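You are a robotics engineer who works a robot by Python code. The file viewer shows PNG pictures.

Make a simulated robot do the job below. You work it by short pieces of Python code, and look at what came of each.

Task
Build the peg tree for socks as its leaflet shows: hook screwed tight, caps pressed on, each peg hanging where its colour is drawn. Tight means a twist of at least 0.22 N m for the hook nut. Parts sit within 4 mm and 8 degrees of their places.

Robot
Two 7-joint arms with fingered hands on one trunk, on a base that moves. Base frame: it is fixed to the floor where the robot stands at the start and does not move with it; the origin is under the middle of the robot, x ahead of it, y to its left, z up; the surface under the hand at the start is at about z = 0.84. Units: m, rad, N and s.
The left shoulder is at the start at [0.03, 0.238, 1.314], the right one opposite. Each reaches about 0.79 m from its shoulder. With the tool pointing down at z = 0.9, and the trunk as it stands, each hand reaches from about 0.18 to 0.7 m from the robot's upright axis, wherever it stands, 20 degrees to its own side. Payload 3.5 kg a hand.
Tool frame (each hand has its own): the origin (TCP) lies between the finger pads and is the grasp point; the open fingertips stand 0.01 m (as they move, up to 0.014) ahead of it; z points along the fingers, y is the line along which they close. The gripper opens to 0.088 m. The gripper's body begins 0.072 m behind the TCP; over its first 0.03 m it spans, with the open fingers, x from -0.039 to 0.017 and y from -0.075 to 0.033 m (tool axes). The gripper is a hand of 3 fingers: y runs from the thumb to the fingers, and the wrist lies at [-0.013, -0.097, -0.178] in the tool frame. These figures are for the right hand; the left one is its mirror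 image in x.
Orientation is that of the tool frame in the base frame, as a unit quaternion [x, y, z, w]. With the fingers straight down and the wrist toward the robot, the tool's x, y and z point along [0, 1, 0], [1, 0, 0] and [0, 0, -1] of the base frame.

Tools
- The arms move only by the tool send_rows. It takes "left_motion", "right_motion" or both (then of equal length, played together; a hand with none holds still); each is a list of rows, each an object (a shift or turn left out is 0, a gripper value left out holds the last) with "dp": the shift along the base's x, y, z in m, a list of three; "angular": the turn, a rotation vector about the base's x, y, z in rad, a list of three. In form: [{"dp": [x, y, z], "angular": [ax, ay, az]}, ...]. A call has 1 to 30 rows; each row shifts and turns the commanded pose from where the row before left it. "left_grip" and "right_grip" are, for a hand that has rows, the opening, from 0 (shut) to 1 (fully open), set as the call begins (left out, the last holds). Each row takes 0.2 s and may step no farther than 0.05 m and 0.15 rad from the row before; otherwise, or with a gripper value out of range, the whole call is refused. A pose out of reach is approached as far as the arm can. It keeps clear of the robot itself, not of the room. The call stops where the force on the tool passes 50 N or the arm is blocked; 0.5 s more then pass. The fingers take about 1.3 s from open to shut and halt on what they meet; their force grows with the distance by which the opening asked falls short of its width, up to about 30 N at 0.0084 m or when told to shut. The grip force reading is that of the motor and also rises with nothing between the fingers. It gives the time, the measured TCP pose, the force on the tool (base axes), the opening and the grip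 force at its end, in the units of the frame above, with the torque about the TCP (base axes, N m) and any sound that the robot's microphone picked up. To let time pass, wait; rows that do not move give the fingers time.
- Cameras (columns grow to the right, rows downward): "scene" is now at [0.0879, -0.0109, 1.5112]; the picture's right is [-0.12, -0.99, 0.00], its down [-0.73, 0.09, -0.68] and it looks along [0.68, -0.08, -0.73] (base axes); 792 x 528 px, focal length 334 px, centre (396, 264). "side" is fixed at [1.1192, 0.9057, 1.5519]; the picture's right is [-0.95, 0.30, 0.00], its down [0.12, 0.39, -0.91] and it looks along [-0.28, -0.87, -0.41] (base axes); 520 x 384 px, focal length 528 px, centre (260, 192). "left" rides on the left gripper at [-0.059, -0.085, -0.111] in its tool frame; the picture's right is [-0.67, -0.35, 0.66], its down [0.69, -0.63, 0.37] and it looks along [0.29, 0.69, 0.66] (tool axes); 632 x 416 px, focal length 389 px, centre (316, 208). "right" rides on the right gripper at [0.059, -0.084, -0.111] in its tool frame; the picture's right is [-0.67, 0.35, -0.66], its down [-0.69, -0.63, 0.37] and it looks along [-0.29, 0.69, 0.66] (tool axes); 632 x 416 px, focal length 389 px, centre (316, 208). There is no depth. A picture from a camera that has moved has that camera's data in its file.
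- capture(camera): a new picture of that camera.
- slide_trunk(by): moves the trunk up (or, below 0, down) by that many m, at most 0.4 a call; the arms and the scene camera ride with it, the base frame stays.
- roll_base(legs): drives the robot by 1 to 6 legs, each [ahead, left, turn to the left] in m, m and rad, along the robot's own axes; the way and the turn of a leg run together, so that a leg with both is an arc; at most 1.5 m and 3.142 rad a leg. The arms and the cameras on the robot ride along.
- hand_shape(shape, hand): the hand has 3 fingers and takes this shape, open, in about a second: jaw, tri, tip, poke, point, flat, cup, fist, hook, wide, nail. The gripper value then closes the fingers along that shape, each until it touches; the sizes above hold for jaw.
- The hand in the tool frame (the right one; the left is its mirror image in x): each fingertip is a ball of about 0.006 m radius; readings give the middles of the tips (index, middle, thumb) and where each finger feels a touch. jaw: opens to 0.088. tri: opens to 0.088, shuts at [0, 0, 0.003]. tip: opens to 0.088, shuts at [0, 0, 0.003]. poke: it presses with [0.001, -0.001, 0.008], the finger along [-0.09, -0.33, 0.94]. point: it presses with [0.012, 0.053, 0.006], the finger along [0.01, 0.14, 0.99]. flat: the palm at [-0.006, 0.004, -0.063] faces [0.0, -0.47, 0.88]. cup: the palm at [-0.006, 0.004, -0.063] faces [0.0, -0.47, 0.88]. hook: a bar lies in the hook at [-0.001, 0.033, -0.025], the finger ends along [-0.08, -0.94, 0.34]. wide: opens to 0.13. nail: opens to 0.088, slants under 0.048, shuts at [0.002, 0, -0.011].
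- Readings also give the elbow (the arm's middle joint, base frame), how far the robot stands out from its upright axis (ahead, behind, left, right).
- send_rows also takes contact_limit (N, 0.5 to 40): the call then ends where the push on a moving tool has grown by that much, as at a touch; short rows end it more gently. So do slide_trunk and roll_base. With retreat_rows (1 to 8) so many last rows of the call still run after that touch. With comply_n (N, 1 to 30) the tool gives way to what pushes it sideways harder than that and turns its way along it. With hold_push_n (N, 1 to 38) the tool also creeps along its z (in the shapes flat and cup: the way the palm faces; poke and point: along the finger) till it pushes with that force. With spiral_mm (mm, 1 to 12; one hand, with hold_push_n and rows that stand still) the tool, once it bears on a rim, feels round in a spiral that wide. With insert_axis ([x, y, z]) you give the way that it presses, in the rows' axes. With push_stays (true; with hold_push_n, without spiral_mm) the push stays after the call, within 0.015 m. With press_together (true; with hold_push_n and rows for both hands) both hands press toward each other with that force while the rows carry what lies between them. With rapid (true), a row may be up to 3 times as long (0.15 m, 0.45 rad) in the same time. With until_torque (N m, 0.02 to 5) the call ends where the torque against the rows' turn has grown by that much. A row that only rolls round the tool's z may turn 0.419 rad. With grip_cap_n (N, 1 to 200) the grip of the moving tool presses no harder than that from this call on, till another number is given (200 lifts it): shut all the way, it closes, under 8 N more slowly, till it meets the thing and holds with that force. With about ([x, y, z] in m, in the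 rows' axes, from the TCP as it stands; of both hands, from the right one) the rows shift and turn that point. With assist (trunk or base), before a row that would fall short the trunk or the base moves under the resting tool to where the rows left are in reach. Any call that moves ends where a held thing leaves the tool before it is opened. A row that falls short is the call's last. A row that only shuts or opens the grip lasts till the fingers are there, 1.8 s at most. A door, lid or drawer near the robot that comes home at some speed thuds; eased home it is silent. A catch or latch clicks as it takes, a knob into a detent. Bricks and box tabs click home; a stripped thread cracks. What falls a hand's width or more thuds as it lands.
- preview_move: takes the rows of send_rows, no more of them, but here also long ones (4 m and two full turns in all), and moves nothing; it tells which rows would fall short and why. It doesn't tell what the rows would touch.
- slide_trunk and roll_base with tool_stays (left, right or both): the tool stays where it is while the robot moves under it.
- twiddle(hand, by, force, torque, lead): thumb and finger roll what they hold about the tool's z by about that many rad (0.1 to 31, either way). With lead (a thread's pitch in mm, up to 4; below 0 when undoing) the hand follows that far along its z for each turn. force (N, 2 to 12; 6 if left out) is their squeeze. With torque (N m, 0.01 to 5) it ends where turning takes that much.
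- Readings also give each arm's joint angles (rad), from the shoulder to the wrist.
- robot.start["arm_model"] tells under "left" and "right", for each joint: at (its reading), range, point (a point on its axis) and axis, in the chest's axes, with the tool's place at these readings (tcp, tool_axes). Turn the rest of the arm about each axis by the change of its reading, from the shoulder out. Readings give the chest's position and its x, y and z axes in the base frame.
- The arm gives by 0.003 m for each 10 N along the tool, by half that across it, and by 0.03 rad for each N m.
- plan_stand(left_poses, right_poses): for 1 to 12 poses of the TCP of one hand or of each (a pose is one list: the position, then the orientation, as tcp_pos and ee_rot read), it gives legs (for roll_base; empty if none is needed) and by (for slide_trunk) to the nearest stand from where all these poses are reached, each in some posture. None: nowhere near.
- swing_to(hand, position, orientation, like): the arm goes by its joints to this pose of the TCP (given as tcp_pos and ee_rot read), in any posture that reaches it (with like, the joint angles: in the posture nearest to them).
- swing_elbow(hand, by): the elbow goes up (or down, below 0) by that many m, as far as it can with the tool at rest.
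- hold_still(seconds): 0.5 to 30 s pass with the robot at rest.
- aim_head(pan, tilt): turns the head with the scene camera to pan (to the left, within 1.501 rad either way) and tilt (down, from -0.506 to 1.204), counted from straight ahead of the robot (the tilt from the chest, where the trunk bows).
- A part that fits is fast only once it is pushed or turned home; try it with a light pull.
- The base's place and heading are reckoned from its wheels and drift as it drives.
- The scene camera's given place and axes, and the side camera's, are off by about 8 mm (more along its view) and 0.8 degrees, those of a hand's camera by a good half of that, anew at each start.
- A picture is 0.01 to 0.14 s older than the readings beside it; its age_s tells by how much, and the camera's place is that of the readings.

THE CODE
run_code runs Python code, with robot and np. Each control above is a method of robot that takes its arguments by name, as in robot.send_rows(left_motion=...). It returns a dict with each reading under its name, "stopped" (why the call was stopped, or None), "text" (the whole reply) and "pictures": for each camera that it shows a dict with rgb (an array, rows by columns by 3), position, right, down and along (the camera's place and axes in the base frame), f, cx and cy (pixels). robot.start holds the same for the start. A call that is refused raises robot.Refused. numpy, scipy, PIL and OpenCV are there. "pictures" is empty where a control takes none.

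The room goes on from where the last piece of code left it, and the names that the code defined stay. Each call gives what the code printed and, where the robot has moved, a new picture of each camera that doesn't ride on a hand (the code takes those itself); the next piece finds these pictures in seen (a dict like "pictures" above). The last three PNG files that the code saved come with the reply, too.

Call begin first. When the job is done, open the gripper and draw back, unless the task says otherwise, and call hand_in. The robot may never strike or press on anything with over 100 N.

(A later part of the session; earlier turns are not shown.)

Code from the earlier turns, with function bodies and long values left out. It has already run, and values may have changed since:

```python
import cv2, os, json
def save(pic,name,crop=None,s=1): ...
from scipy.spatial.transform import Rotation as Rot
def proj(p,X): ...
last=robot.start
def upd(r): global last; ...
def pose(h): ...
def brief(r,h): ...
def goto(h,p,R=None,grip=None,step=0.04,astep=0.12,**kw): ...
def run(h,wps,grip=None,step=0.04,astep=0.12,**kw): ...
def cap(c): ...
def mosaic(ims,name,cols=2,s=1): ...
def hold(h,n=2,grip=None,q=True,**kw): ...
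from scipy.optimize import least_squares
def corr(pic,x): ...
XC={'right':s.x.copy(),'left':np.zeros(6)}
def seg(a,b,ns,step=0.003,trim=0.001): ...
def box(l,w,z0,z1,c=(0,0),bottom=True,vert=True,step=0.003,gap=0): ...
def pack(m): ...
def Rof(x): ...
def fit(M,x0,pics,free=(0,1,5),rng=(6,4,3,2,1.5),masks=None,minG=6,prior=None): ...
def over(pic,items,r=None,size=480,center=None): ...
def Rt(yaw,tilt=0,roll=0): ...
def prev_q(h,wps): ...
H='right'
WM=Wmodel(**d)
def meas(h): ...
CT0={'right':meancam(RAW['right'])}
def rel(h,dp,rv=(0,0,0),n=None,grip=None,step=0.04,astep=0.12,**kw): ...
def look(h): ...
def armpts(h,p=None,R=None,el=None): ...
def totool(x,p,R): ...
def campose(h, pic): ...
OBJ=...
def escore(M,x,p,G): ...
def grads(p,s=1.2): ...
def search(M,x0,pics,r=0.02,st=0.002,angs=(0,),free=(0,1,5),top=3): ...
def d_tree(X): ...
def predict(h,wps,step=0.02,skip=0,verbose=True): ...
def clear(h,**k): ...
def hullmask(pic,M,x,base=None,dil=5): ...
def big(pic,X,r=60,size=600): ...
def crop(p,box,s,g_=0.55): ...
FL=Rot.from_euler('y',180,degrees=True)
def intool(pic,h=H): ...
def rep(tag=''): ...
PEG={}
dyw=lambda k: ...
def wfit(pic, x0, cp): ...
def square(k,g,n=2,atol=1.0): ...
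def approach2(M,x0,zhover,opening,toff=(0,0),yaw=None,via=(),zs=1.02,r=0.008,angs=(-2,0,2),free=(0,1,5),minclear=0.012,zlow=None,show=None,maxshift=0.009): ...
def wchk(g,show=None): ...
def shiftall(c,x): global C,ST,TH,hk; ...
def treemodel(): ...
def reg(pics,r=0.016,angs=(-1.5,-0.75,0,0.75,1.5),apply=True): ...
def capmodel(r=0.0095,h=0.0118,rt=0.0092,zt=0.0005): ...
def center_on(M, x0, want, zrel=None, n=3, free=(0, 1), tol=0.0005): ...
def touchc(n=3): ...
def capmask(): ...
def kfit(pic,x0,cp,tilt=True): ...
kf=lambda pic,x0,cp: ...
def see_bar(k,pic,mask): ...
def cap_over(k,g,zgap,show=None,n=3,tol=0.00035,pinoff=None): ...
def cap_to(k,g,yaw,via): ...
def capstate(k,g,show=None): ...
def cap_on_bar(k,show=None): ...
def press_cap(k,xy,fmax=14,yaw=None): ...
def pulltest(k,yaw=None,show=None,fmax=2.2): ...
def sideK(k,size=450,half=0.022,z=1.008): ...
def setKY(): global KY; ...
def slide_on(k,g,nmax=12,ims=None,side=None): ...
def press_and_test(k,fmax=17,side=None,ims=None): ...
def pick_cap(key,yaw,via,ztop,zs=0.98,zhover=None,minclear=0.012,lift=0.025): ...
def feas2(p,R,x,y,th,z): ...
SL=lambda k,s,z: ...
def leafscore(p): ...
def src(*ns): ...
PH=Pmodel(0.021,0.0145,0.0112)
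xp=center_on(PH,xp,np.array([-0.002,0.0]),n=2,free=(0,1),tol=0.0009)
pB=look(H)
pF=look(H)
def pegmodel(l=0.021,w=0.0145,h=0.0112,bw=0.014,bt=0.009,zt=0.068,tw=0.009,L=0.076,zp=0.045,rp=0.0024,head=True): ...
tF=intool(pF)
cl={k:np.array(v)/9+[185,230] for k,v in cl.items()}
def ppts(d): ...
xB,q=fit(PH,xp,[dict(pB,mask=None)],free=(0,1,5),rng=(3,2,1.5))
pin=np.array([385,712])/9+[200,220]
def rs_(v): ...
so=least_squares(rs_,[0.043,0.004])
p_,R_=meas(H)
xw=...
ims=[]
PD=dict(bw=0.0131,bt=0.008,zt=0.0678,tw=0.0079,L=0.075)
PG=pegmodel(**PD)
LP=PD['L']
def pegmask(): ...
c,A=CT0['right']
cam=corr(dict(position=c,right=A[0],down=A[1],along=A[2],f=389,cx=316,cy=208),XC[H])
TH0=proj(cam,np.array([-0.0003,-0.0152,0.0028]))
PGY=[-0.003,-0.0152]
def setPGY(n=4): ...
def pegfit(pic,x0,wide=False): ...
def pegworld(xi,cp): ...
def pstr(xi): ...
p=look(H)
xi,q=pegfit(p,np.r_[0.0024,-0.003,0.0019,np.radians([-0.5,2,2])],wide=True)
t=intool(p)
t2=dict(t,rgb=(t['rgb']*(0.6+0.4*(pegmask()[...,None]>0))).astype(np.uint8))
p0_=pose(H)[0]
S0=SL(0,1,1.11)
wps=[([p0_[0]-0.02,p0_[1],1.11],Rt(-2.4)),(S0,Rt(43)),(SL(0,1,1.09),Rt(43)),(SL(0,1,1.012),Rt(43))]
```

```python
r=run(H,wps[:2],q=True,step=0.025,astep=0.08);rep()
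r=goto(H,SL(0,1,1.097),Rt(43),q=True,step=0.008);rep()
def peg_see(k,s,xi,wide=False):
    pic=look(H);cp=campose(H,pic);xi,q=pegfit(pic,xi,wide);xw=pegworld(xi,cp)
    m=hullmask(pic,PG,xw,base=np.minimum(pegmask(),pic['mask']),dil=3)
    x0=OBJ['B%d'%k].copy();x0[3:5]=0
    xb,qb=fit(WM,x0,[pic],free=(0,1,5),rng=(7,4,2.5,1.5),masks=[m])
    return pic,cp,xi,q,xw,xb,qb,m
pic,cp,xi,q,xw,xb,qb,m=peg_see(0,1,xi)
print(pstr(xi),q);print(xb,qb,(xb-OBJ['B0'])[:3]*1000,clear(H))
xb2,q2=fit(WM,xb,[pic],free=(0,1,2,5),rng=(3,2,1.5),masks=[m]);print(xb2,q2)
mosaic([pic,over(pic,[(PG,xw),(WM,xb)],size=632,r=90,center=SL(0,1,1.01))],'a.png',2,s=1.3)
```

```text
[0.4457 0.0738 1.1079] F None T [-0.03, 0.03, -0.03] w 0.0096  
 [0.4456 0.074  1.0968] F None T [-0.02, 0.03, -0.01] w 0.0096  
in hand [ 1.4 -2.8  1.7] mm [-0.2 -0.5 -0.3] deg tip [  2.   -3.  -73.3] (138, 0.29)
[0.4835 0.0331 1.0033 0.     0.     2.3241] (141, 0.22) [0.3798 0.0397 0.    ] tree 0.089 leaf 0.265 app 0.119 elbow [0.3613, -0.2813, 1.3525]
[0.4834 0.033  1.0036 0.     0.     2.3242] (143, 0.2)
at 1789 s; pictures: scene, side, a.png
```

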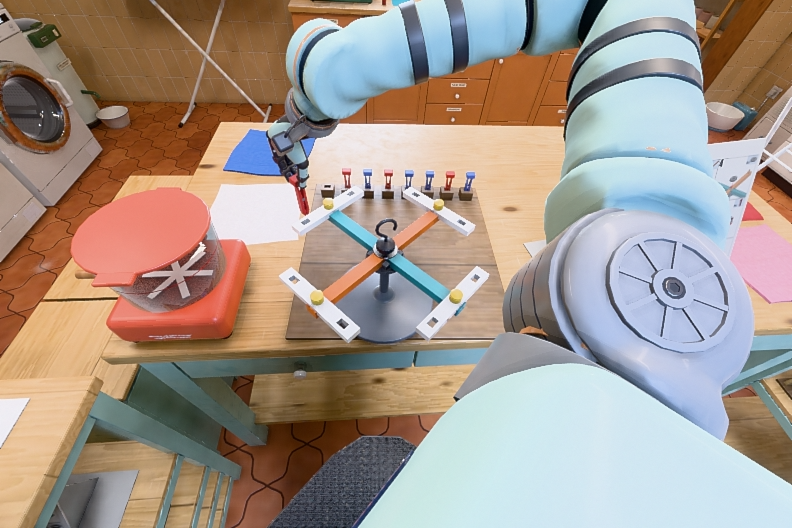

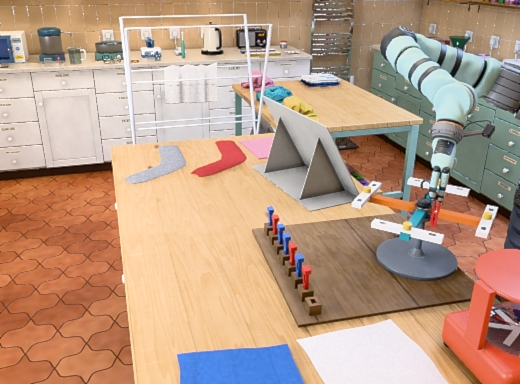

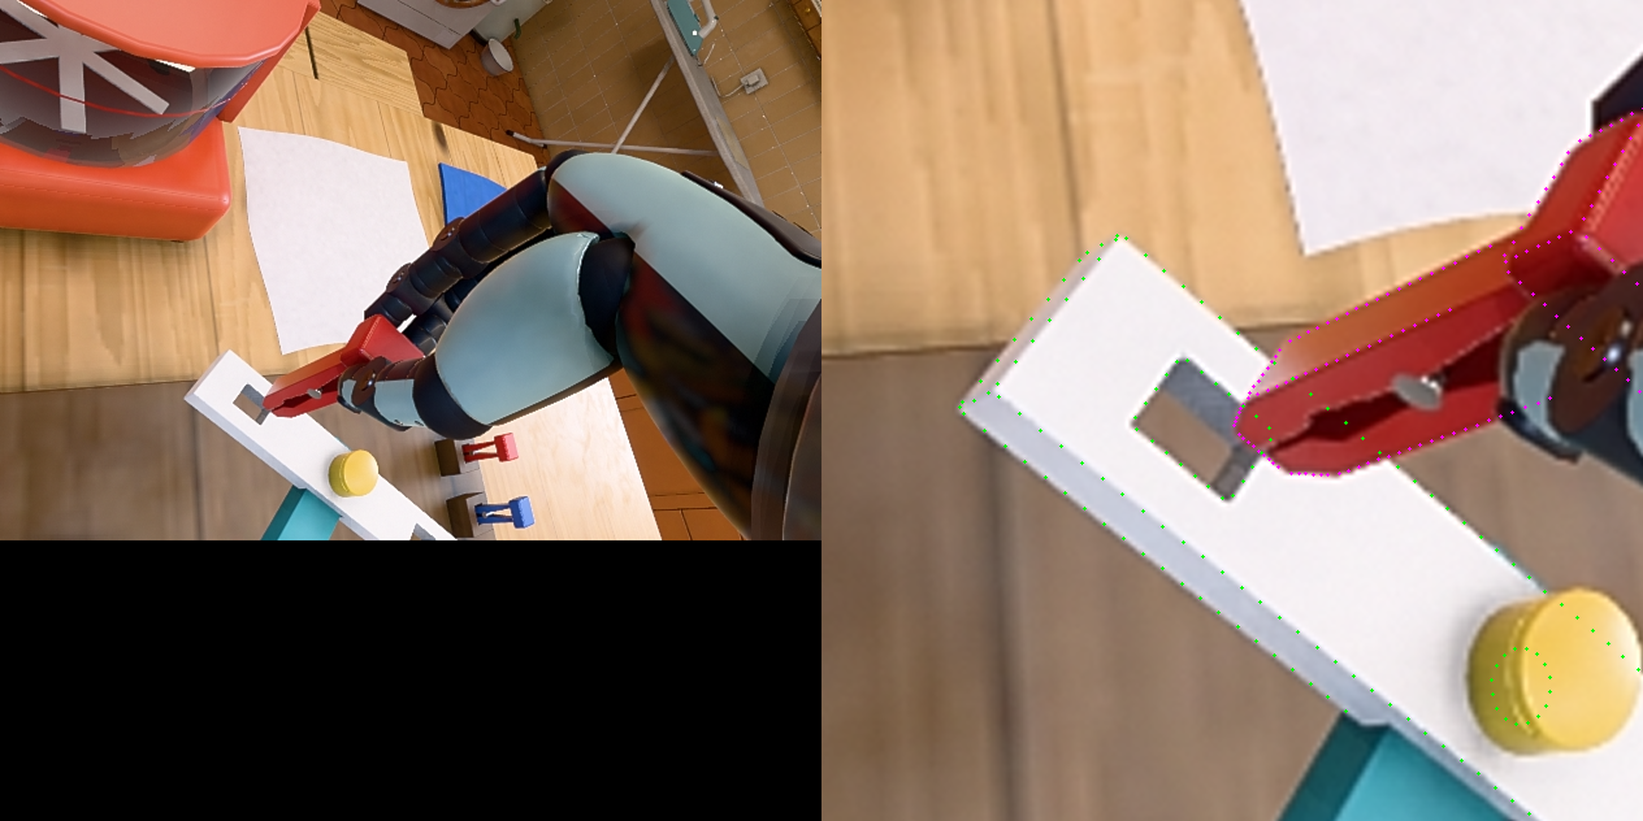

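```python
Wp=WM[0];sp=Wp[(np.abs(Wp[:,1])<0.007)&(Wp[:,0]>0.03)&(Wp[:,0]<0.07)];print(sp.min(0),sp.max(0));SX=(sp[:,0].min()+sp[:,0].max())/2
def slot_of(xb,k,s):
    a=[xb[:3]+Rof(xb).apply([sg*SX,0,0]) for sg in(1,-1)];t=SL(k,s,xb[2]);return min(a,key=lambda v:np.linalg.norm(v-t))
def peg_align(k,s,xi,ztip,n=3,tol=0.0005,rot=True,show=None,wide=False,atol=1.2):
    for it in range(n+1):
        pic,cp,xi,q,xw,xb,qb,m=peg_see(k,s,xi,wide and it==0)
        sl=slot_of(xb,k,s);tip=xw[:3]+Rof(xw).apply([0,0,-LP]);d=(xb-OBJ['B%d'%k])[:2]
        e=sl+[0,0,ztip]-tip
        dy=(xb[5]-xw[5]+np.pi/2)%np.pi-np.pi/2;rv=(Rot.from_euler('z',xw[5]+dy)*Rof(xw).inv()).as_rotvec()
        et=(cp[1]*FL).inv().apply(e)
        print('  err(tool) mm',(et*1000).round(1),'deg',np.degrees(rv).round(1),pstr(xi),q,'bar',(d*1000).round(1),qb,'w',last['right_grip_width'])
        if q[0]<80 or q[1]>0.5 or qb[0]<45 or qb[1]>0.5 or np.linalg.norm(d)>0.005 or np.degrees(np.linalg.norm(rv))>9 or np.linalg.norm(e[:2])>0.012 or abs(e[2])>0.04:
            mosaic([pic,over(pic,[(PG,xw),(WM,xb)],size=632,r=90,center=sl)],'err.png',2);raise RuntimeError('fit')
        if not rot or np.degrees(np.abs(rv)).max()<atol: rv=rv*0
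        if (abs(et[1])<tol and abs(et[0])<1.4*tol and abs(e[2])<0.0016 and not rv.any()) or it==n: break
        dp=tip+e*[0.85,0.85,1]+Rot.from_rotvec(rv*0.85).apply(cp[0]-tip)-cp[0]
        r=rel(H,dp,rv*0.85,q=True,step=0.005,astep=0.03,contact_limit=2.5)
        if r['stopped']: brief(r,H)
    if show is not None: show.append(over(pic,[(PG,xw),(WM,xb)],size=520,r=75,center=sl+[0,0,0.02]))
    return xi,xb,et
ims=[]
xi,xb,et=peg_align(0,1,xi,0.010,n=2,tol=0.001,show=ims)
xi,xb,et=peg_align(0,1,xi,0.003,n=3,show=ims,rot=False)
ims.append(big(look(H),SL(0,1,1.005),r=30,size=520))
mosaic(ims,'a.png',3)
```

```text
[ 0.0471 -0.0052  0.    ] [0.0625 0.0052 0.    ]
  err(tool) mm [ -0.5   3.3 -11.6] deg [0.9 0.2 0.5] in hand [ 1.4 -2.8  1.7] mm [-0.2 -0.5 -0.3] deg tip [  2.   -3.  -73.3] (137, 0.29) bar [0.4 0. ] (140, 0.03) w 0.0096
  err(tool) mm [ 2.5  3.5 -0.9] deg [ 1.  -3.5 -0.9] in hand [ 1.7 -2.8  2.4] mm [-2.9  1.9  1.1] deg tip [ -0.7  -6.6 -72.4] (131, 0.31) bar [ 1.  -0.5] (118, 0.25) w 0.0099
  err(tool) mm [-2.9 -1.   2.1] deg [1.  1.4 0.8] in hand [ 1.4 -2.8  2.2] mm [-1.9 -0.3 -0.1] deg tip [  1.7  -5.3 -72.8] (139, 0.3) bar [ 0.5 -0.3] (127, 0.24) w 0.0108
  err(tool) mm [-3.2 -1.4 -5. ] deg [1.  1.5 0.9] in hand [ 1.3 -2.8  2.2] mm [-1.9 -0.3 -0.2] deg tip [  1.7  -5.3 -72.7] (139, 0.24) bar [ 0.5 -0.3] (128, 0.14) w 0.0108
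  err(tool) mm [-0.8  0.3 -0.9] deg [1.2 1.4 1. ] in hand [ 1.3 -2.8  2.2] mm [-2.  -0.3 -0.3] deg tip [  1.7  -5.4 -72.7] (140, 0.23) bar [ 0.3 -1.1] (120, 0.23) w 0.0108
  err(tool) mm [ 0.2  0.4 -0.8] deg [1.1 1.4 1.1] in hand [ 1.3 -2.8  2.2] mm [-2.  -0.3 -0.4] deg tip [  1.7  -5.4 -72.7] (140, 0.28) bar [0.8 0. ] (120, 0.02) w 0.0108
at 1795 s; pictures: scene, side, a.png
```

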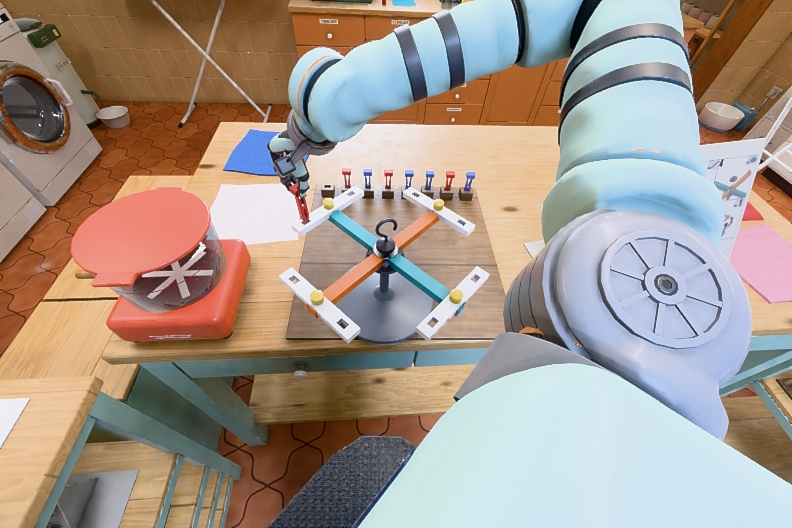

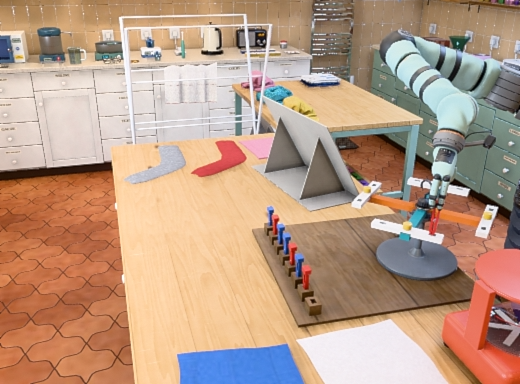

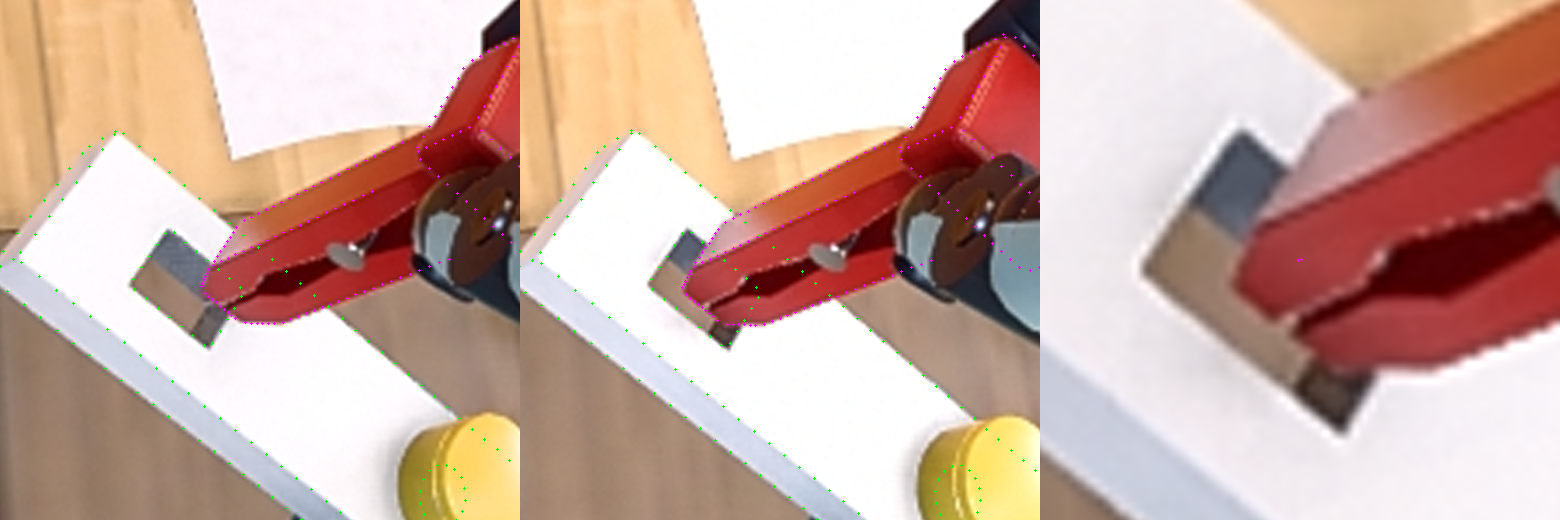

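```python
def subM(M,ok): return tuple(a[ok] for a in M)
def peg_in(k,s,xi,depth):
    # fit only the part of the peg that is above the bar
    pic=look(H);cp=campose(H,pic);M=subM(PG,PG[0][:,2]>-LP+max(depth,0)+0.002) if depth>-0.002 else PG
    t=intool(pic);t['mask']=pegmask();x0=xi.copy()
    fr=(0,2,3,4,5) if depth<0.03 else (0,2,5)
    x,q=fit(M,x0,[t],free=fr,rng=(4,2.5,1.5));xw=pegworld(x,cp)
    return pic,cp,x,q,xw,M
ims=[];zb=OBJ['B0'][2]
for dz in (0.006,0.006,0.012):
    r=rel(H,[0,0,-dz],step=0.002,q=True,contact_limit=1.5)
    depth=zb-(pose(H)[0][2]+xi[2]-LP)
    pic,cp,x,q,xw,M=peg_in(0,1,xi,depth);print('depth %.1f'%(depth*1000),pstr(x),q,r['right_force'],r['stopped'],r.get('sound',''))
    ims.append(over(pic,[(M,xw)],size=520,r=60,center=SL(0,1,1.02)))
    if r['stopped'] or x[2]-xi[2]>0.0015: break
    xi=x
mosaic(ims,'a.png',3)
```

```text
depth 1.6 in hand [ 1.3 -2.8  2.3] mm [-2.5 -0.3 -0.6] deg tip [  1.6  -6.  -72.7] (125, 0.27) [1.0, -0.5, -0.6] None 
depth 9.6 in hand [ 1.2 -2.8  2.3] mm [-3.9  0.7  0.2] deg tip [  0.3  -7.9 -72.5] (104, 0.2) [-0.2, -0.2, 0.6] None 
depth 19.8 in hand [ 1.4 -2.8  2.1] mm [-4.1  1.   2.9] deg tip [  0.4  -8.2 -72.7] (89, 0.22) [0.2, -0.1, -0.8] None
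at 1799 s; pictures: scene, side, a.png
```

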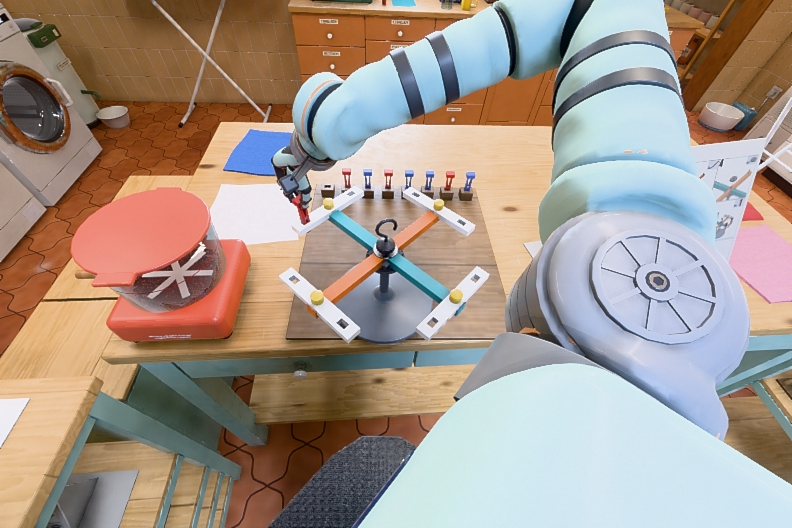

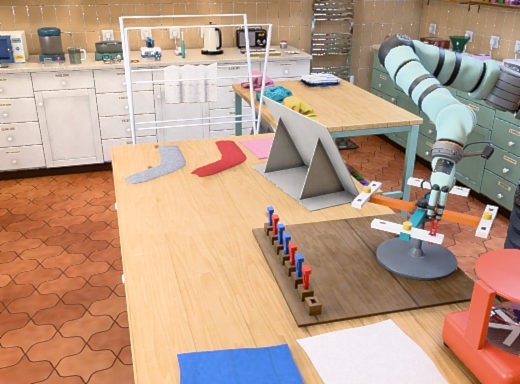

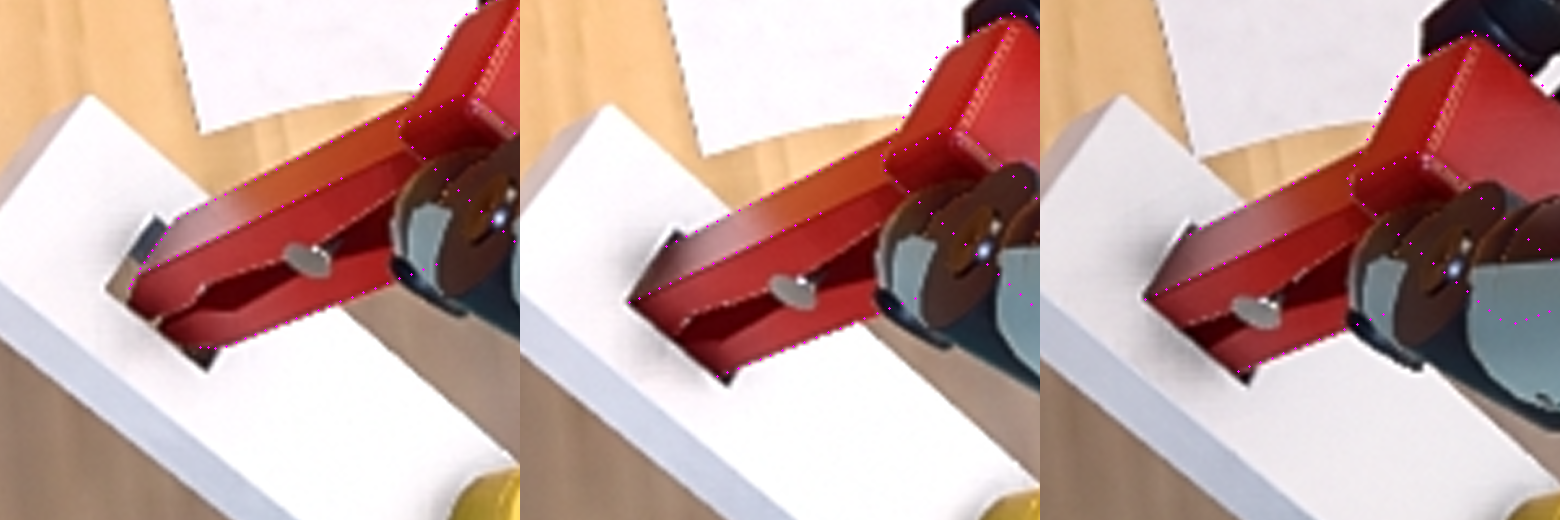

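```python
def head_err(k,s,xi,depth):
    pic,cp,x,q,xw,M=peg_in(k,s,xi,depth)
    m=hullmask(pic,M,xw,base=np.minimum(pegmask(),pic['mask']),dil=3)
    x0=OBJ['B%d'%k].copy();x0[3:5]=0
    xb,qb=fit(WM,x0,[pic],free=(0,1,5),rng=(6,4,2.5,1.5),masks=[m]);sl=slot_of(xb,k,s)
    e=sl-(xw[:3]+Rof(xw).apply([0,0,-0.0112]))
    print('  depth %.1f'%(depth*1000),'head err(tool)',((cp[1]*FL).inv().apply(e)*1000).round(1),pstr(x),q,'bar',((xb-x0)[:2]*1000).round(1),np.degrees(xb[5]-x0[5]).round(1),qb,last['right_force'],last['stopped'] or '')
    ok=q[0]>35 and q[1]<0.5 and qb[0]>35 and qb[1]<0.5 and np.linalg.norm(e[:2])<0.006
    return pic,x,xw,M,xb,e,ok
ims=[]
for dz in (0.012,0.014,0.012):
    depth=zb-(pose(H)[0][2]+xi[2]-LP)
    pic,x,xw,M,xb,e,ok=head_err(0,1,xi,depth);ims.append(over(pic,[(M,xw),(WM,xb)],size=520,r=70,center=SL(0,1,1.015)))
    if not ok or x[2]-xi[2]>0.0015: break
    xi=x
    r=rel(H,[e[0]*0.7,e[1]*0.7,-dz],step=0.002,q=True,contact_limit=1.5)
    if r['stopped']: brief(r,H);break
depth=zb-(pose(H)[0][2]+xi[2]-LP)
pic,x,xw,M,xb,e,ok=head_err(0,1,xi,depth);ims.append(over(pic,[(M,xw),(WM,xb)],size=520,r=70,center=SL(0,1,1.015)))
mosaic(ims,'a.png',2);print(pose(H)[0],clear(H))
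```

```text
depth 20.0 head err(tool) [  1.6  -0.3 -44.4] in hand [ 1.4 -2.8  2.1] mm [-4.5  1.2  3. ] deg tip [  0.2  -8.7 -72.7] (87, 0.23) bar [ 1.3 -0.3] -0.3 (91, 0.22) [0.2, 0.0, -0.6] 
  depth 31.3 head err(tool) [  0.3  -0.3 -31.7] in hand [ 1.2 -2.8  1.9] mm [-4.5  1.2  0.2] deg tip [ -0.3  -8.6 -72.9] (74, 0.33) bar [ 1.1 -0.8] -1.8 (79, 0.02) [0.3, 0.4, 0.1] 
  depth 48.0 head err(tool) [  0.4  -0.4 -15.8] in hand [ 1.3 -2.8  1.8] mm [-4.5  1.2  0.1] deg tip [ -0.3  -8.6 -72.9] (52, 0.36) bar [ 0.9 -0.4] -1.5 (81, 0.24) [-0.4, 0.1, -1.1] 
  depth 58.0 head err(tool) [-0.1 -0.2 -4.7] in hand [ 1.6 -2.8  1.7] mm [-4.5  1.2  1.6] deg tip [  0.2  -8.6 -73. ] (48, 0.25) bar [ 0.1 -0.7] -1.7 (57, 0.07) [0.2, -0.7, 0.0] 
[0.4484 0.0763 1.0185] tree 0.020 leaf 0.243 app 0.091 elbow [0.3778, -0.2594, 1.3177]
at 1806 s; pictures: scene, side, a.png
```

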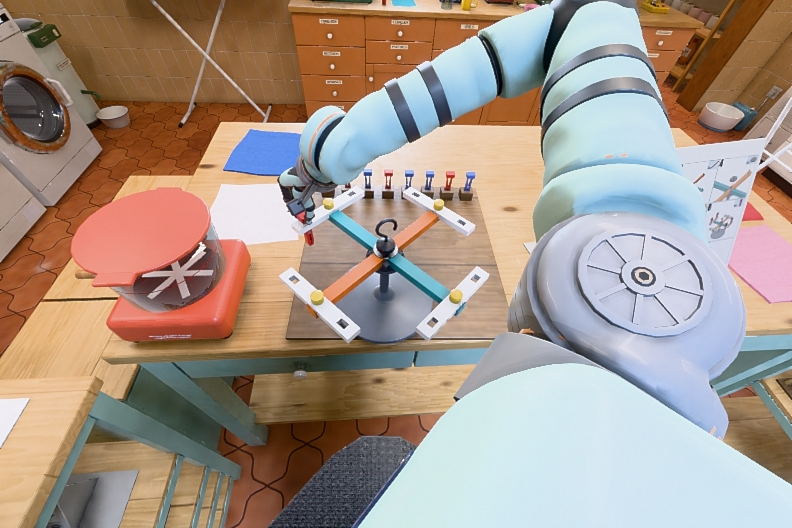

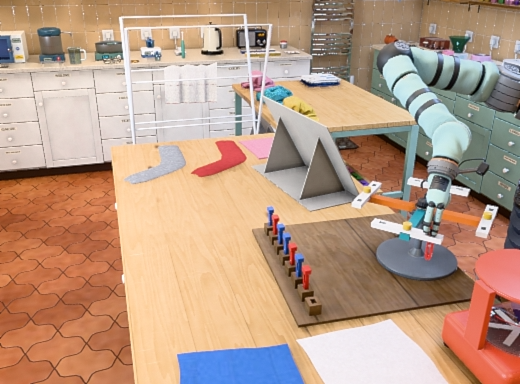

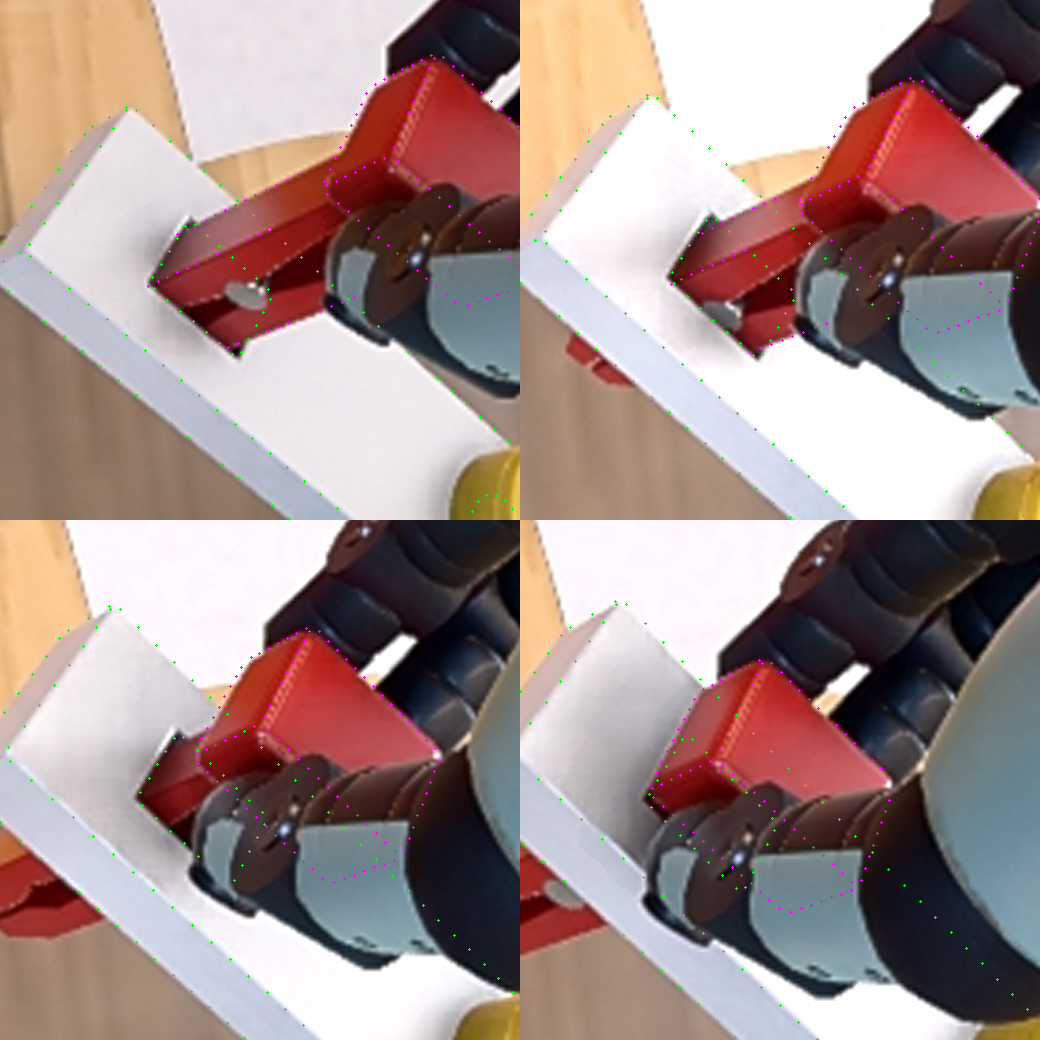

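```python
xi=x
r=rel(H,[0,0,e[2]+0.0015],step=0.001,q=True,contact_limit=1.2);rep()
pic,x,xw,M,xb,e,ok=head_err(0,1,xi,0.062)
r=hold(H,3,0.30);rep();print(last.get('right_touch'))
p1=look(H)
r=rel(H,[0,0,0.03],step=0.005,q=True,contact_limit=2);rep()
p2=look(H)
def peg_check(k,s,pic):
    x0=OBJ['B%d'%k].copy();x0[3:5]=0;sl=slot_of(x0,k,s);xq=np.r_[sl+[0,0,0.0112],0,0,x0[5]]
    m=hullmask(pic,PH,xq,dil=4)
    xb,qb=fit(WM,x0,[pic],free=(0,1,5),rng=(6,4,2.5,1.5),masks=[m]);sl=slot_of(xb,k,s);xq=np.r_[sl+[0,0,0.0112],0,0,xb[5]]
    xh,qh=fit(PH,xq,[pic],free=(0,1,5),rng=(4,2.5,1.5))
    print('peg head off (bar axes) mm',(Rof(xb).inv().apply((xh-xq)[:3])*1000).round(1),'turn',np.degrees(xh[5]-xq[5]).round(1),qh,'bar',((xb-x0)[:2]*1000).round(1),np.degrees(xb[5]-x0[5]).round(1),qb)
    Mv=subM(PG,PG[0][:,2]<-0.045)
    return over(pic,[(PH,xh),(WM,xb),(Mv,xq)],size=600,r=80,center=sl-[0,0,0.01])
mosaic([big(p1,SL(0,1,1.0),r=90),peg_check(0,1,p2)],'a.png',2)
```

```text
[0.4489 0.0768 1.0132] F None T [0.02, -0.03, -0.01] w 0.0087  
  depth 62.0 head err(tool) [-0.2 -0.6 -0. ] in hand [ 1.4 -2.8  1.7] mm [-4.5  1.2  0.9] deg tip [ -0.1  -8.6 -73. ] (37, 0.23) bar [-0.1 -1.2] -1.9 (51, 0.09) [0.0, 0.4, 1.0] 
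 [0.4507 0.0761 1.0132] F [0.04, 0.07, 0.3] T [0.02, -0.01, -0.02] w 0.0258  
None
 [0.4495 0.0775 1.0443] F None T [-0.01, 0.0, 0.0] w 0.0257  
peg head off (bar axes) mm [-0.5  0.   0. ] turn 4.2 (47, 0.15) bar [ 1.  -0.3] -1.9 (98, 0.23)
at 1811 s; pictures: scene, side, a.png
```

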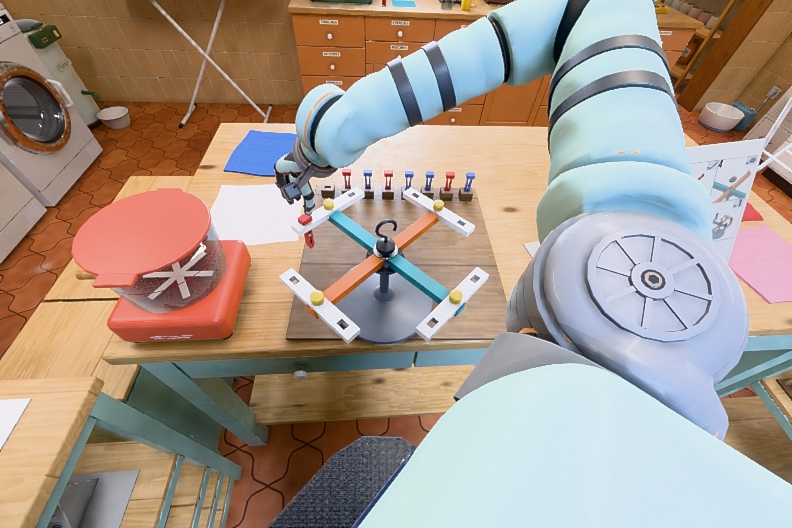

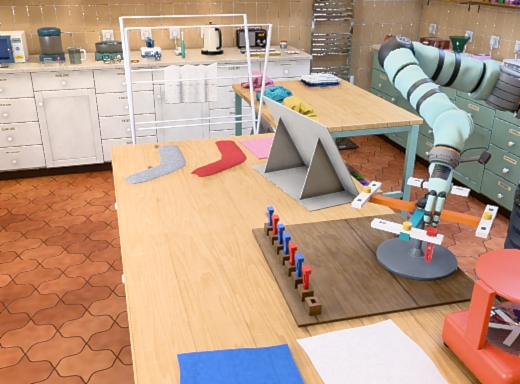

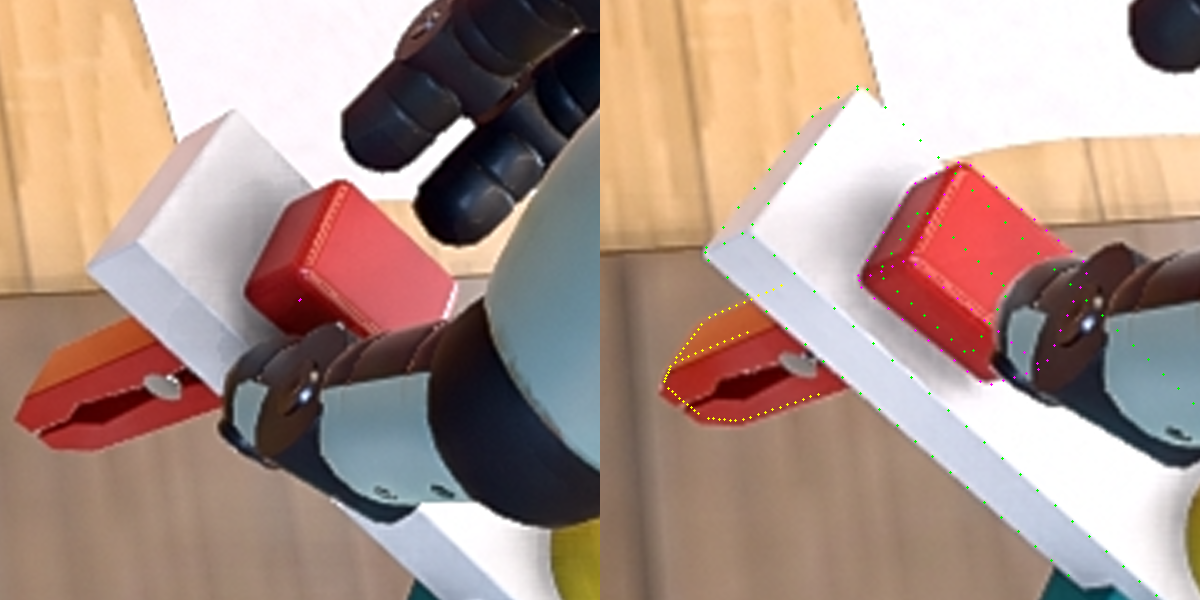

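```python
def upd_bar(k,pic,mask=None):
    x0=OBJ['B%d'%k].copy();x0[3:5]=0
    xb,qb=fit(WM,x0,[pic],free=(0,1,5),rng=(6,4,2.5,1.5),masks=[pic['mask'] if mask is None else mask])
    if qb[1]<0.45 and qb[0]>60: OBJ['B%d'%k][5]=xb[5];OBJ['B%d'%k][:2]=0.5*(xb[:2]+x0[:2])
upd_bar(0,p2)
def dtree_arm():
    a=armpts(H);return min(d_tree(c)-r for c,r in a[2:])
def elbow_guard(lim=0.06):
    if dtree_arm()<lim:
        print('  elbow up',clear(H));upd(robot.swing_elbow(hand=H,by=0.05));print('  ->',clear(H))
def hover_peg(i,via=(),zc=1.10,show=None):
    x=PEG[i].copy();R=Rt(np.degrees(x[5])-90);xy=x[:2]-R.apply([-0.002,-0.003,0])[:2];p0_,R0=pose(H)
    wps=[([p0_[0],p0_[1],max(zc,p0_[2])],R0)]+list(via)+[([xy[0]-0.04,xy[1],zc],R),([*xy,1.03],R),([*xy,0.99],R)]
    chk_=wps+[([*xy,0.924],R)]
    t=prev_q(H,chk_);res_=predict(H,chk_,verbose=False,skip=2);print('predicted',res_.min(0).round(3),res_[:-1].min(0).round(3))
    if 'fall short' in t or res_[:-1,:3].min()<0.03: print(t);predict(H,chk_);raise RuntimeError('reach')
    for w in wps:
        r=run(H,[w],grip=0.42,q=True,step=0.035)
        if r['stopped']: brief(r,H);raise RuntimeError('stop')
        elbow_guard()
    r=goto(H,[*xy,0.955],R,q=True,step=0.01);elbow_guard()
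    pic=look(H);x2,q=search(PH,x,[pic],r=0.008,st=0.001,angs=(-3,0,3))
    print('seen',x2[:3],np.degrees(x2[5]).round(1),q,'shift mm',((x2-x)[:2]*1000).round(1),clear(H))
    col=pic['rgb'][tuple(proj(pic,x2[:3]+Rof(x2).apply([0.005,-0.002,0]))[::-1].astype(int))];print('colour',col)
    if show is not None: show+=[over(pic,[(PH,x2)],size=520,r=80)]
    if np.linalg.norm((x2-x)[:2])>0.008 or q[1]>0.45 or q[0]<35: mosaic([pic,over(pic,[(PH,x2)],size=416)],'err.png',2);raise RuntimeError('check')
    PEG[i]=x2;return x2
def grab_peg(i,show=None):
    x=PEG[i].copy();R=Rt(np.degrees(x[5])-90);xy=x[:2]-R.apply([-0.002,-0.003,0])[:2];want=np.array([-0.002,-0.0028])
    r=goto(H,[*xy,0.94],R,q=True,step=0.005);elbow_guard(0.05)
    x=center_on(PH,x,want,n=3,tol=0.0008)
    z0=meas(H)[0][2];r=rel(H,[0,0,-(z0-0.9242)],step=0.003,q=True,contact_limit=3)
    if r['stopped']: brief(r,H);raise RuntimeError('touch')
    x=center_on(PH,x,want,n=3,tol=0.0008)
    z0=meas(H)[0][2]
    if abs(z0-0.9242)>0.0012: rel(H,[0,0,0.8*(0.9242-z0)],q=True)
    for k in range(4):
        r=hold(H,1,0.0,grip_cap_n=5)
        if r['right_gripper_force']>3: break
    brief(r,H);print(r.get('right_touch'),clear(H))
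    if r['right_gripper_force']<2.5 or r['right_grip_width']<0.007: raise RuntimeError('no grip')
    if show is not None: show.append(big(look(H),x[:3]-[0,0,0.02],r=80,size=520))
    for dz,st in ((0.036,0.003),(0.03,0.006)):
        r=rel(H,[0,0,dz],step=st,q=True,contact_limit=3)
        if r['stopped']: brief(r,H);raise RuntimeError('lift')
    setPGY();pic=look(H);xi,q=pegfit(pic,np.r_[0.002,-0.003,0.0017,0,0,0],wide=True);print(pstr(xi),q,last['right_grip_width'])
    if show is not None: show.append(over(intool(pic),[(PG,xi)],size=520,r=80))
    if q[0]<90 or q[1]>0.45: raise RuntimeError('fit')
    return xi
ims=[]
try:
    hover_peg(1,show=ims)
    xi=grab_peg(1,show=ims)
finally:
    if ims: mosaic(ims,'a.png',3)
```

```text
predicted [0.059 0.26  0.104 0.36  0.   ] [0.072 0.26  0.104 0.36  0.   ]
seen [0.7092 0.0042 0.9248] 87.1 (47, 0.18) shift mm [1.2 1.6] tree 0.085 leaf 0.264 app 0.185 elbow [0.3981, -0.1616, 1.2484]
colour [254 113 109]
   in tool [-3.3 -3.4 14.5] (46, 0.19)
   in tool [-2.2 -3.4 14.8] (47, 0.22)
   in tool [-2.  -2.1 -0.6] (54, 0.25)
right pos [0.712  0.0058 0.9245] rpy [-0.   0.2 -3.4] F [-1.0, 0.6, -0.3] T [-0.01, -0.02, -0.01] w 0.0118 gf 4.9 stop None
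[[0.0054, 0.0071, 0.0032], [-0.0083, 0.0058, 0.004], [0.0001, -0.0087, 0.0032]] tree 0.060 leaf 0.259 app 0.182 elbow [0.3978, -0.1533, 1.2229]
head y in tool [-0.0009 -0.0138] 4
in hand [ 1.1 -0.9  1.7] mm [-2.  -0.2 -8.1] deg tip [  1.   -3.5 -73.3] (139, 0.26) 0.0099
at 1831 s; pictures: scene, side, a.png
```

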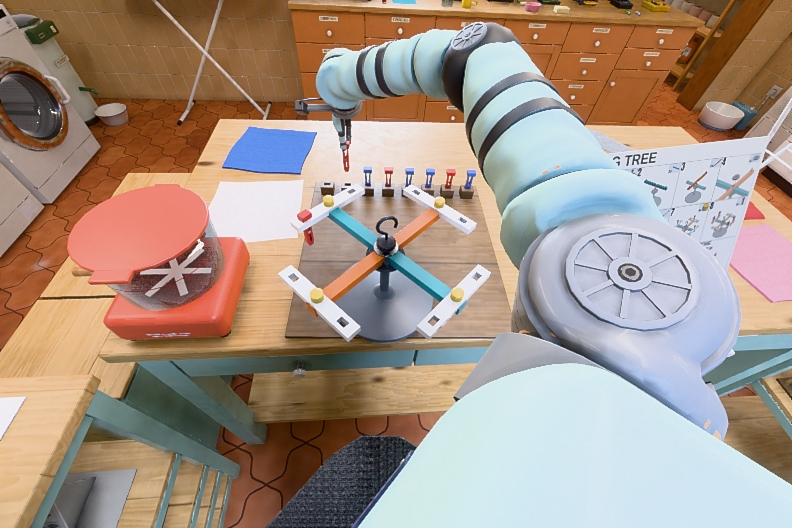

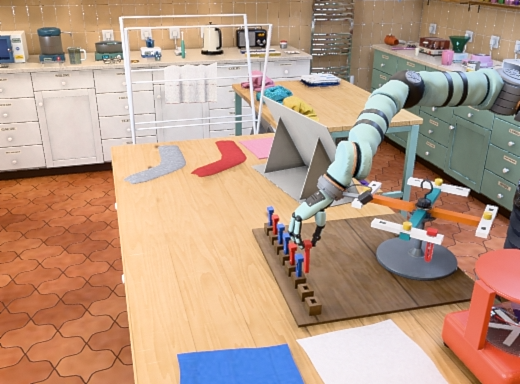

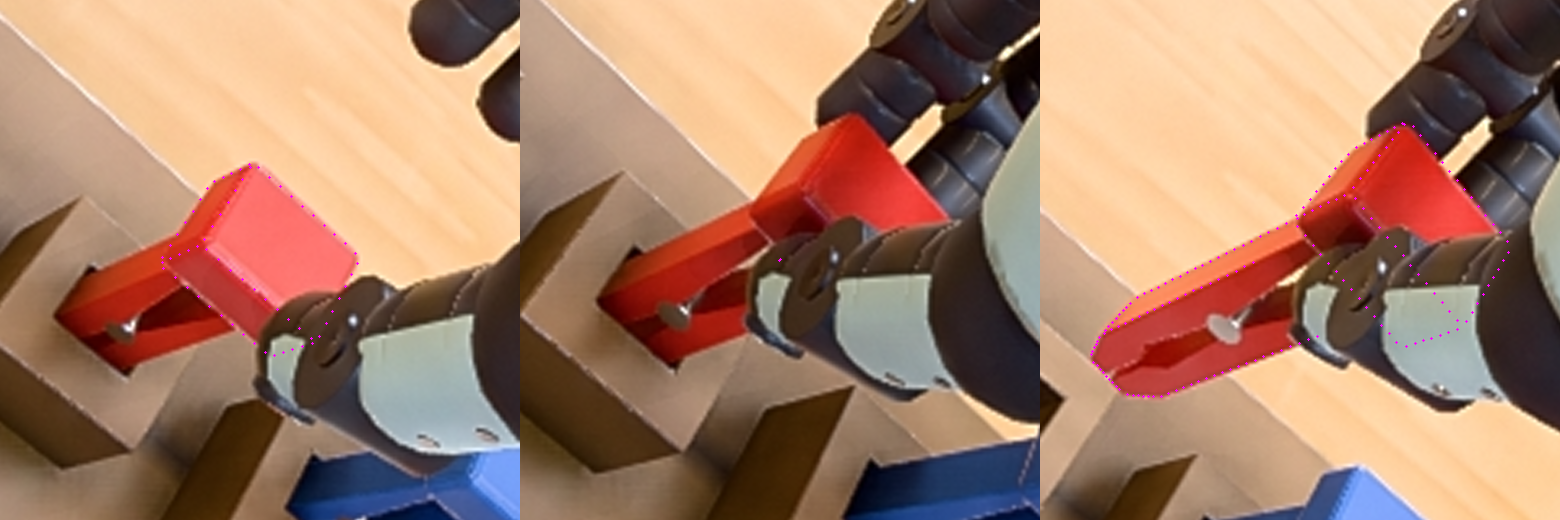

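```python
def carry_to(k,s,xi,yaw0,via=(),zc=1.11,minclear=0.03):
    by=np.degrees(OBJ['B%d'%k][5]);yw=yaw0+((by-90-yaw0+90)%180-90)-np.degrees(xi[5]);R=Rt(yw);p0_,R0=pose(H)
    off=(R*FL).apply([xi[0],xi[1],0]);T=lambda z:SL(k,s,z)-off
    wps=([([p0_[0]-0.02,p0_[1],zc],R0)] if p0_[2]<zc-0.01 else [])+list(via)+[(T(zc),R),(T(1.098),R)]
    chk_=wps+[(T(1.012),R)]
    t=prev_q(H,chk_);res_=predict(H,chk_,verbose=False,skip=2);print('yaw %.1f predicted'%yw,res_.min(0).round(3))
    if 'fall short' in t or res_[:,:3].min()<minclear: print(t);predict(H,chk_);raise RuntimeError('reach')
    r=run(H,wps[:-1],q=True,step=0.025,astep=0.08)
    if r['stopped']: brief(r,H);raise RuntimeError('stop')
    r=goto(H,*wps[-1],q=True,step=0.008);print(pose(H)[0],clear(H),last['right_grip_width'])
ims=[]
carry_to(0,-1,xi,42)
setPGY()
try:
    xi,xb,et=peg_align(0,-1,xi,0.010,n=2,tol=0.001,show=ims,wide=True)
    xi,xb,et=peg_align(0,-1,xi,0.003,n=4,show=ims,rot=False)
    ims.append(big(look(H),SL(0,-1,1.005),r=30,size=520))
finally:
    if ims: mosaic(ims,'a.png',3)
```

```text
yaw 49.5 predicted [0.019 0.224 0.19  0.567 0.   ]
every row is in reach
right fingertips at the last pose, as now bent (base frame): [[0.526, 0.006, 1.008], [0.536, -0.004, 1.007], [0.513, -0.016, 1.008]]
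  to [0.69  0.006 1.11 ] tree 0.114 (2) leaf 0.271 app 0.196 margin 0.68 err 0.0000 elbow [ 0.39 -0.2   1.33]
  to [ 0.52  -0.007  1.11 ] tree 0.102 (0) leaf 0.242 app 0.210 margin 0.58 err 0.0000 elbow [ 0.33 -0.34  1.34]
  to [ 0.52  -0.007  1.098] tree 0.090 (0) leaf 0.240 app 0.205 margin 0.57 err 0.0000 elbow [ 0.33 -0.34  1.33]
  to [ 0.52  -0.007  1.012] tree 0.013 (0) leaf 0.224 app 0.190 margin 0.57 err 0.0000 elbow [ 0.35 -0.32  1.32]
Traceback (most recent call last):
  File "code237", line 12, in <module>
    carry_to(0,-1,xi,42)
    ~~~~~~~~^^^^^^^^^^^^
  File "code237", line 7, in carry_to
    if 'fall short' in t or res_[:,:3].min()<minclear: print(t);predict(H,chk_);raise RuntimeError('reach')
                                                                                ^^^^^^^^^^^^^^^^^^^^^^^^^^^
RuntimeError: reach
at 1831 s; pictures: scene, side
```

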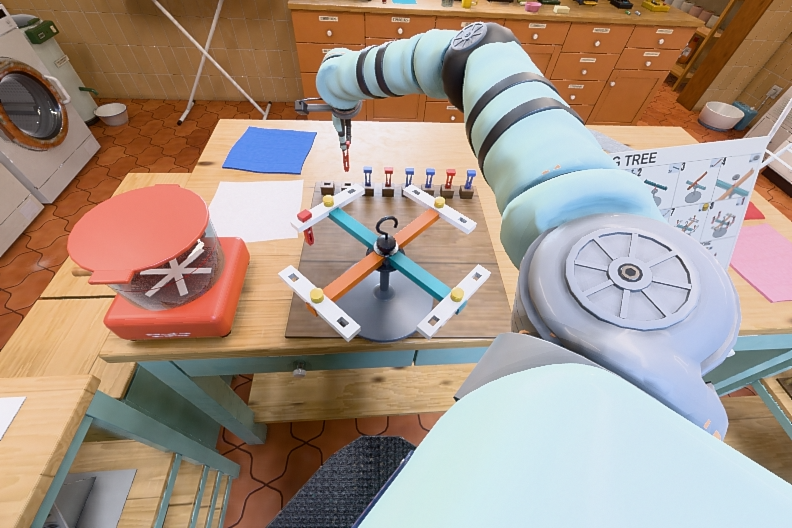

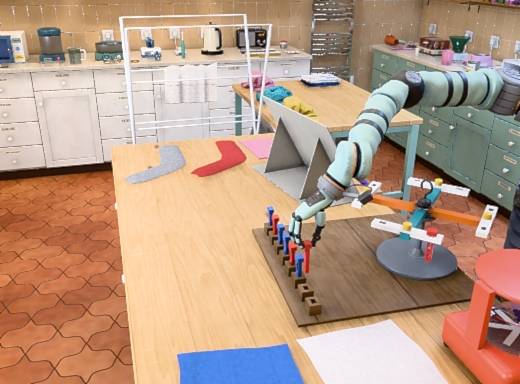

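```python
def carry_to(k,s,xi,yaw0,via=(),zc=1.11,minclear=0.025):
    by=np.degrees(OBJ['B%d'%k][5]);yw=yaw0+((by-90-yaw0+90)%180-90)-np.degrees(xi[5]);R=Rt(yw);p0_,R0=pose(H)
    off=(R*FL).apply([xi[0],xi[1],0]);T=lambda z:SL(k,s,z)-off
    wps=([([p0_[0]-0.02,p0_[1],zc],R0)] if p0_[2]<zc-0.01 else [])+list(via)+[(T(zc),R),(T(1.098),R)]
    chk_=wps+[(T(1.012),R)]
    t=prev_q(H,chk_);res_=predict(H,chk_,verbose=False,skip=3);print('yaw %.1f predicted'%yw,res_.min(0).round(3))
    if 'fall short' in t or res_[:,:3].min()<minclear: print(t);predict(H,chk_,skip=3);raise RuntimeError('reach')
    r=run(H,wps[:-1],q=True,step=0.025,astep=0.08)
    if r['stopped']: brief(r,H);raise RuntimeError('stop')
    r=goto(H,*wps[-1],q=True,step=0.008);print(pose(H)[0],clear(H),last['right_grip_width'])
ims=[]
carry_to(0,-1,xi,42)
setPGY()
try:
    xi,xb,et=peg_align(0,-1,xi,0.010,n=2,tol=0.001,show=ims,wide=True)
    xi,xb,et=peg_align(0,-1,xi,0.003,n=4,show=ims,rot=False)
    ims.append(big(look(H),SL(0,-1,1.005),r=30,size=520))
finally:
    if ims: mosaic(ims,'a.png',3)
```

```text
yaw 49.5 predicted [0.04  0.224 0.19  0.567 0.   ]
[ 0.5203 -0.0078  1.0979] tree 0.090 leaf 0.237 app 0.207 elbow [0.3346, -0.3402, 1.3328] 0.0091
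head y in tool [-0.0003 -0.0131] 4
  err(tool) mm [  3.4   4.3 -11.2] deg [ 1.  -3.6 -0.6] in hand [ 1.7 -0.3  1. ] mm [-3.2  1.2 -7.6] deg tip [ -0.4  -4.2 -73.9] (143, 0.3) bar [ 1.1 -0.5] (175, 0.25) w 0.0091
  err(tool) mm [0.7 0.7 1.8] deg [ 0.2 -0.7 -0.6] in hand [ 1.8 -0.3  1. ] mm [-3.3  1.4 -7.1] deg tip [ -0.6  -4.4 -73.8] (143, 0.34) bar [0.7 0.1] (157, 0.23) w 0.0091
  err(tool) mm [ 0.8 -0.2 -2. ] deg [ 0.1 -0.9 -0.6] in hand [ 1.9 -0.3  1. ] mm [-3.3  1.5 -7.1] deg tip [ -0.6  -4.4 -73.8] (142, 0.28) bar [ 0.9 -1.9] (161, 0.24) w 0.0091
  err(tool) mm [ 0.6 -0.5 -8.9] deg [ 0.1 -0.9 -0.8] in hand [ 1.9 -0.3  1. ] mm [-3.3  1.5 -6.9] deg tip [ -0.6  -4.4 -73.8] (142, 0.27) bar [ 0.8 -1.9] (160, 0.24) w 0.0091
  err(tool) mm [-1.  -0.9  2. ] deg [-0.1 -0.7 -1. ] in hand [ 1.8 -0.3  1.1] mm [-3.2  1.6 -6.8] deg tip [ -0.8  -4.3 -73.7] (142, 0.27) bar [-0.6 -0.6] (157, 0.25) w 0.0091
  err(tool) mm [-0.3  0.2 -0.2] deg [ 0.1 -0.9 -0.9] in hand [ 1.9 -0.3  1. ] mm [-3.3  1.5 -6.9] deg tip [ -0.6  -4.4 -73.8] (143, 0.26) bar [ 0.6 -0.6] (154, 0.23) w 0.0091
at 1842 s; pictures: scene, side, a.png
```

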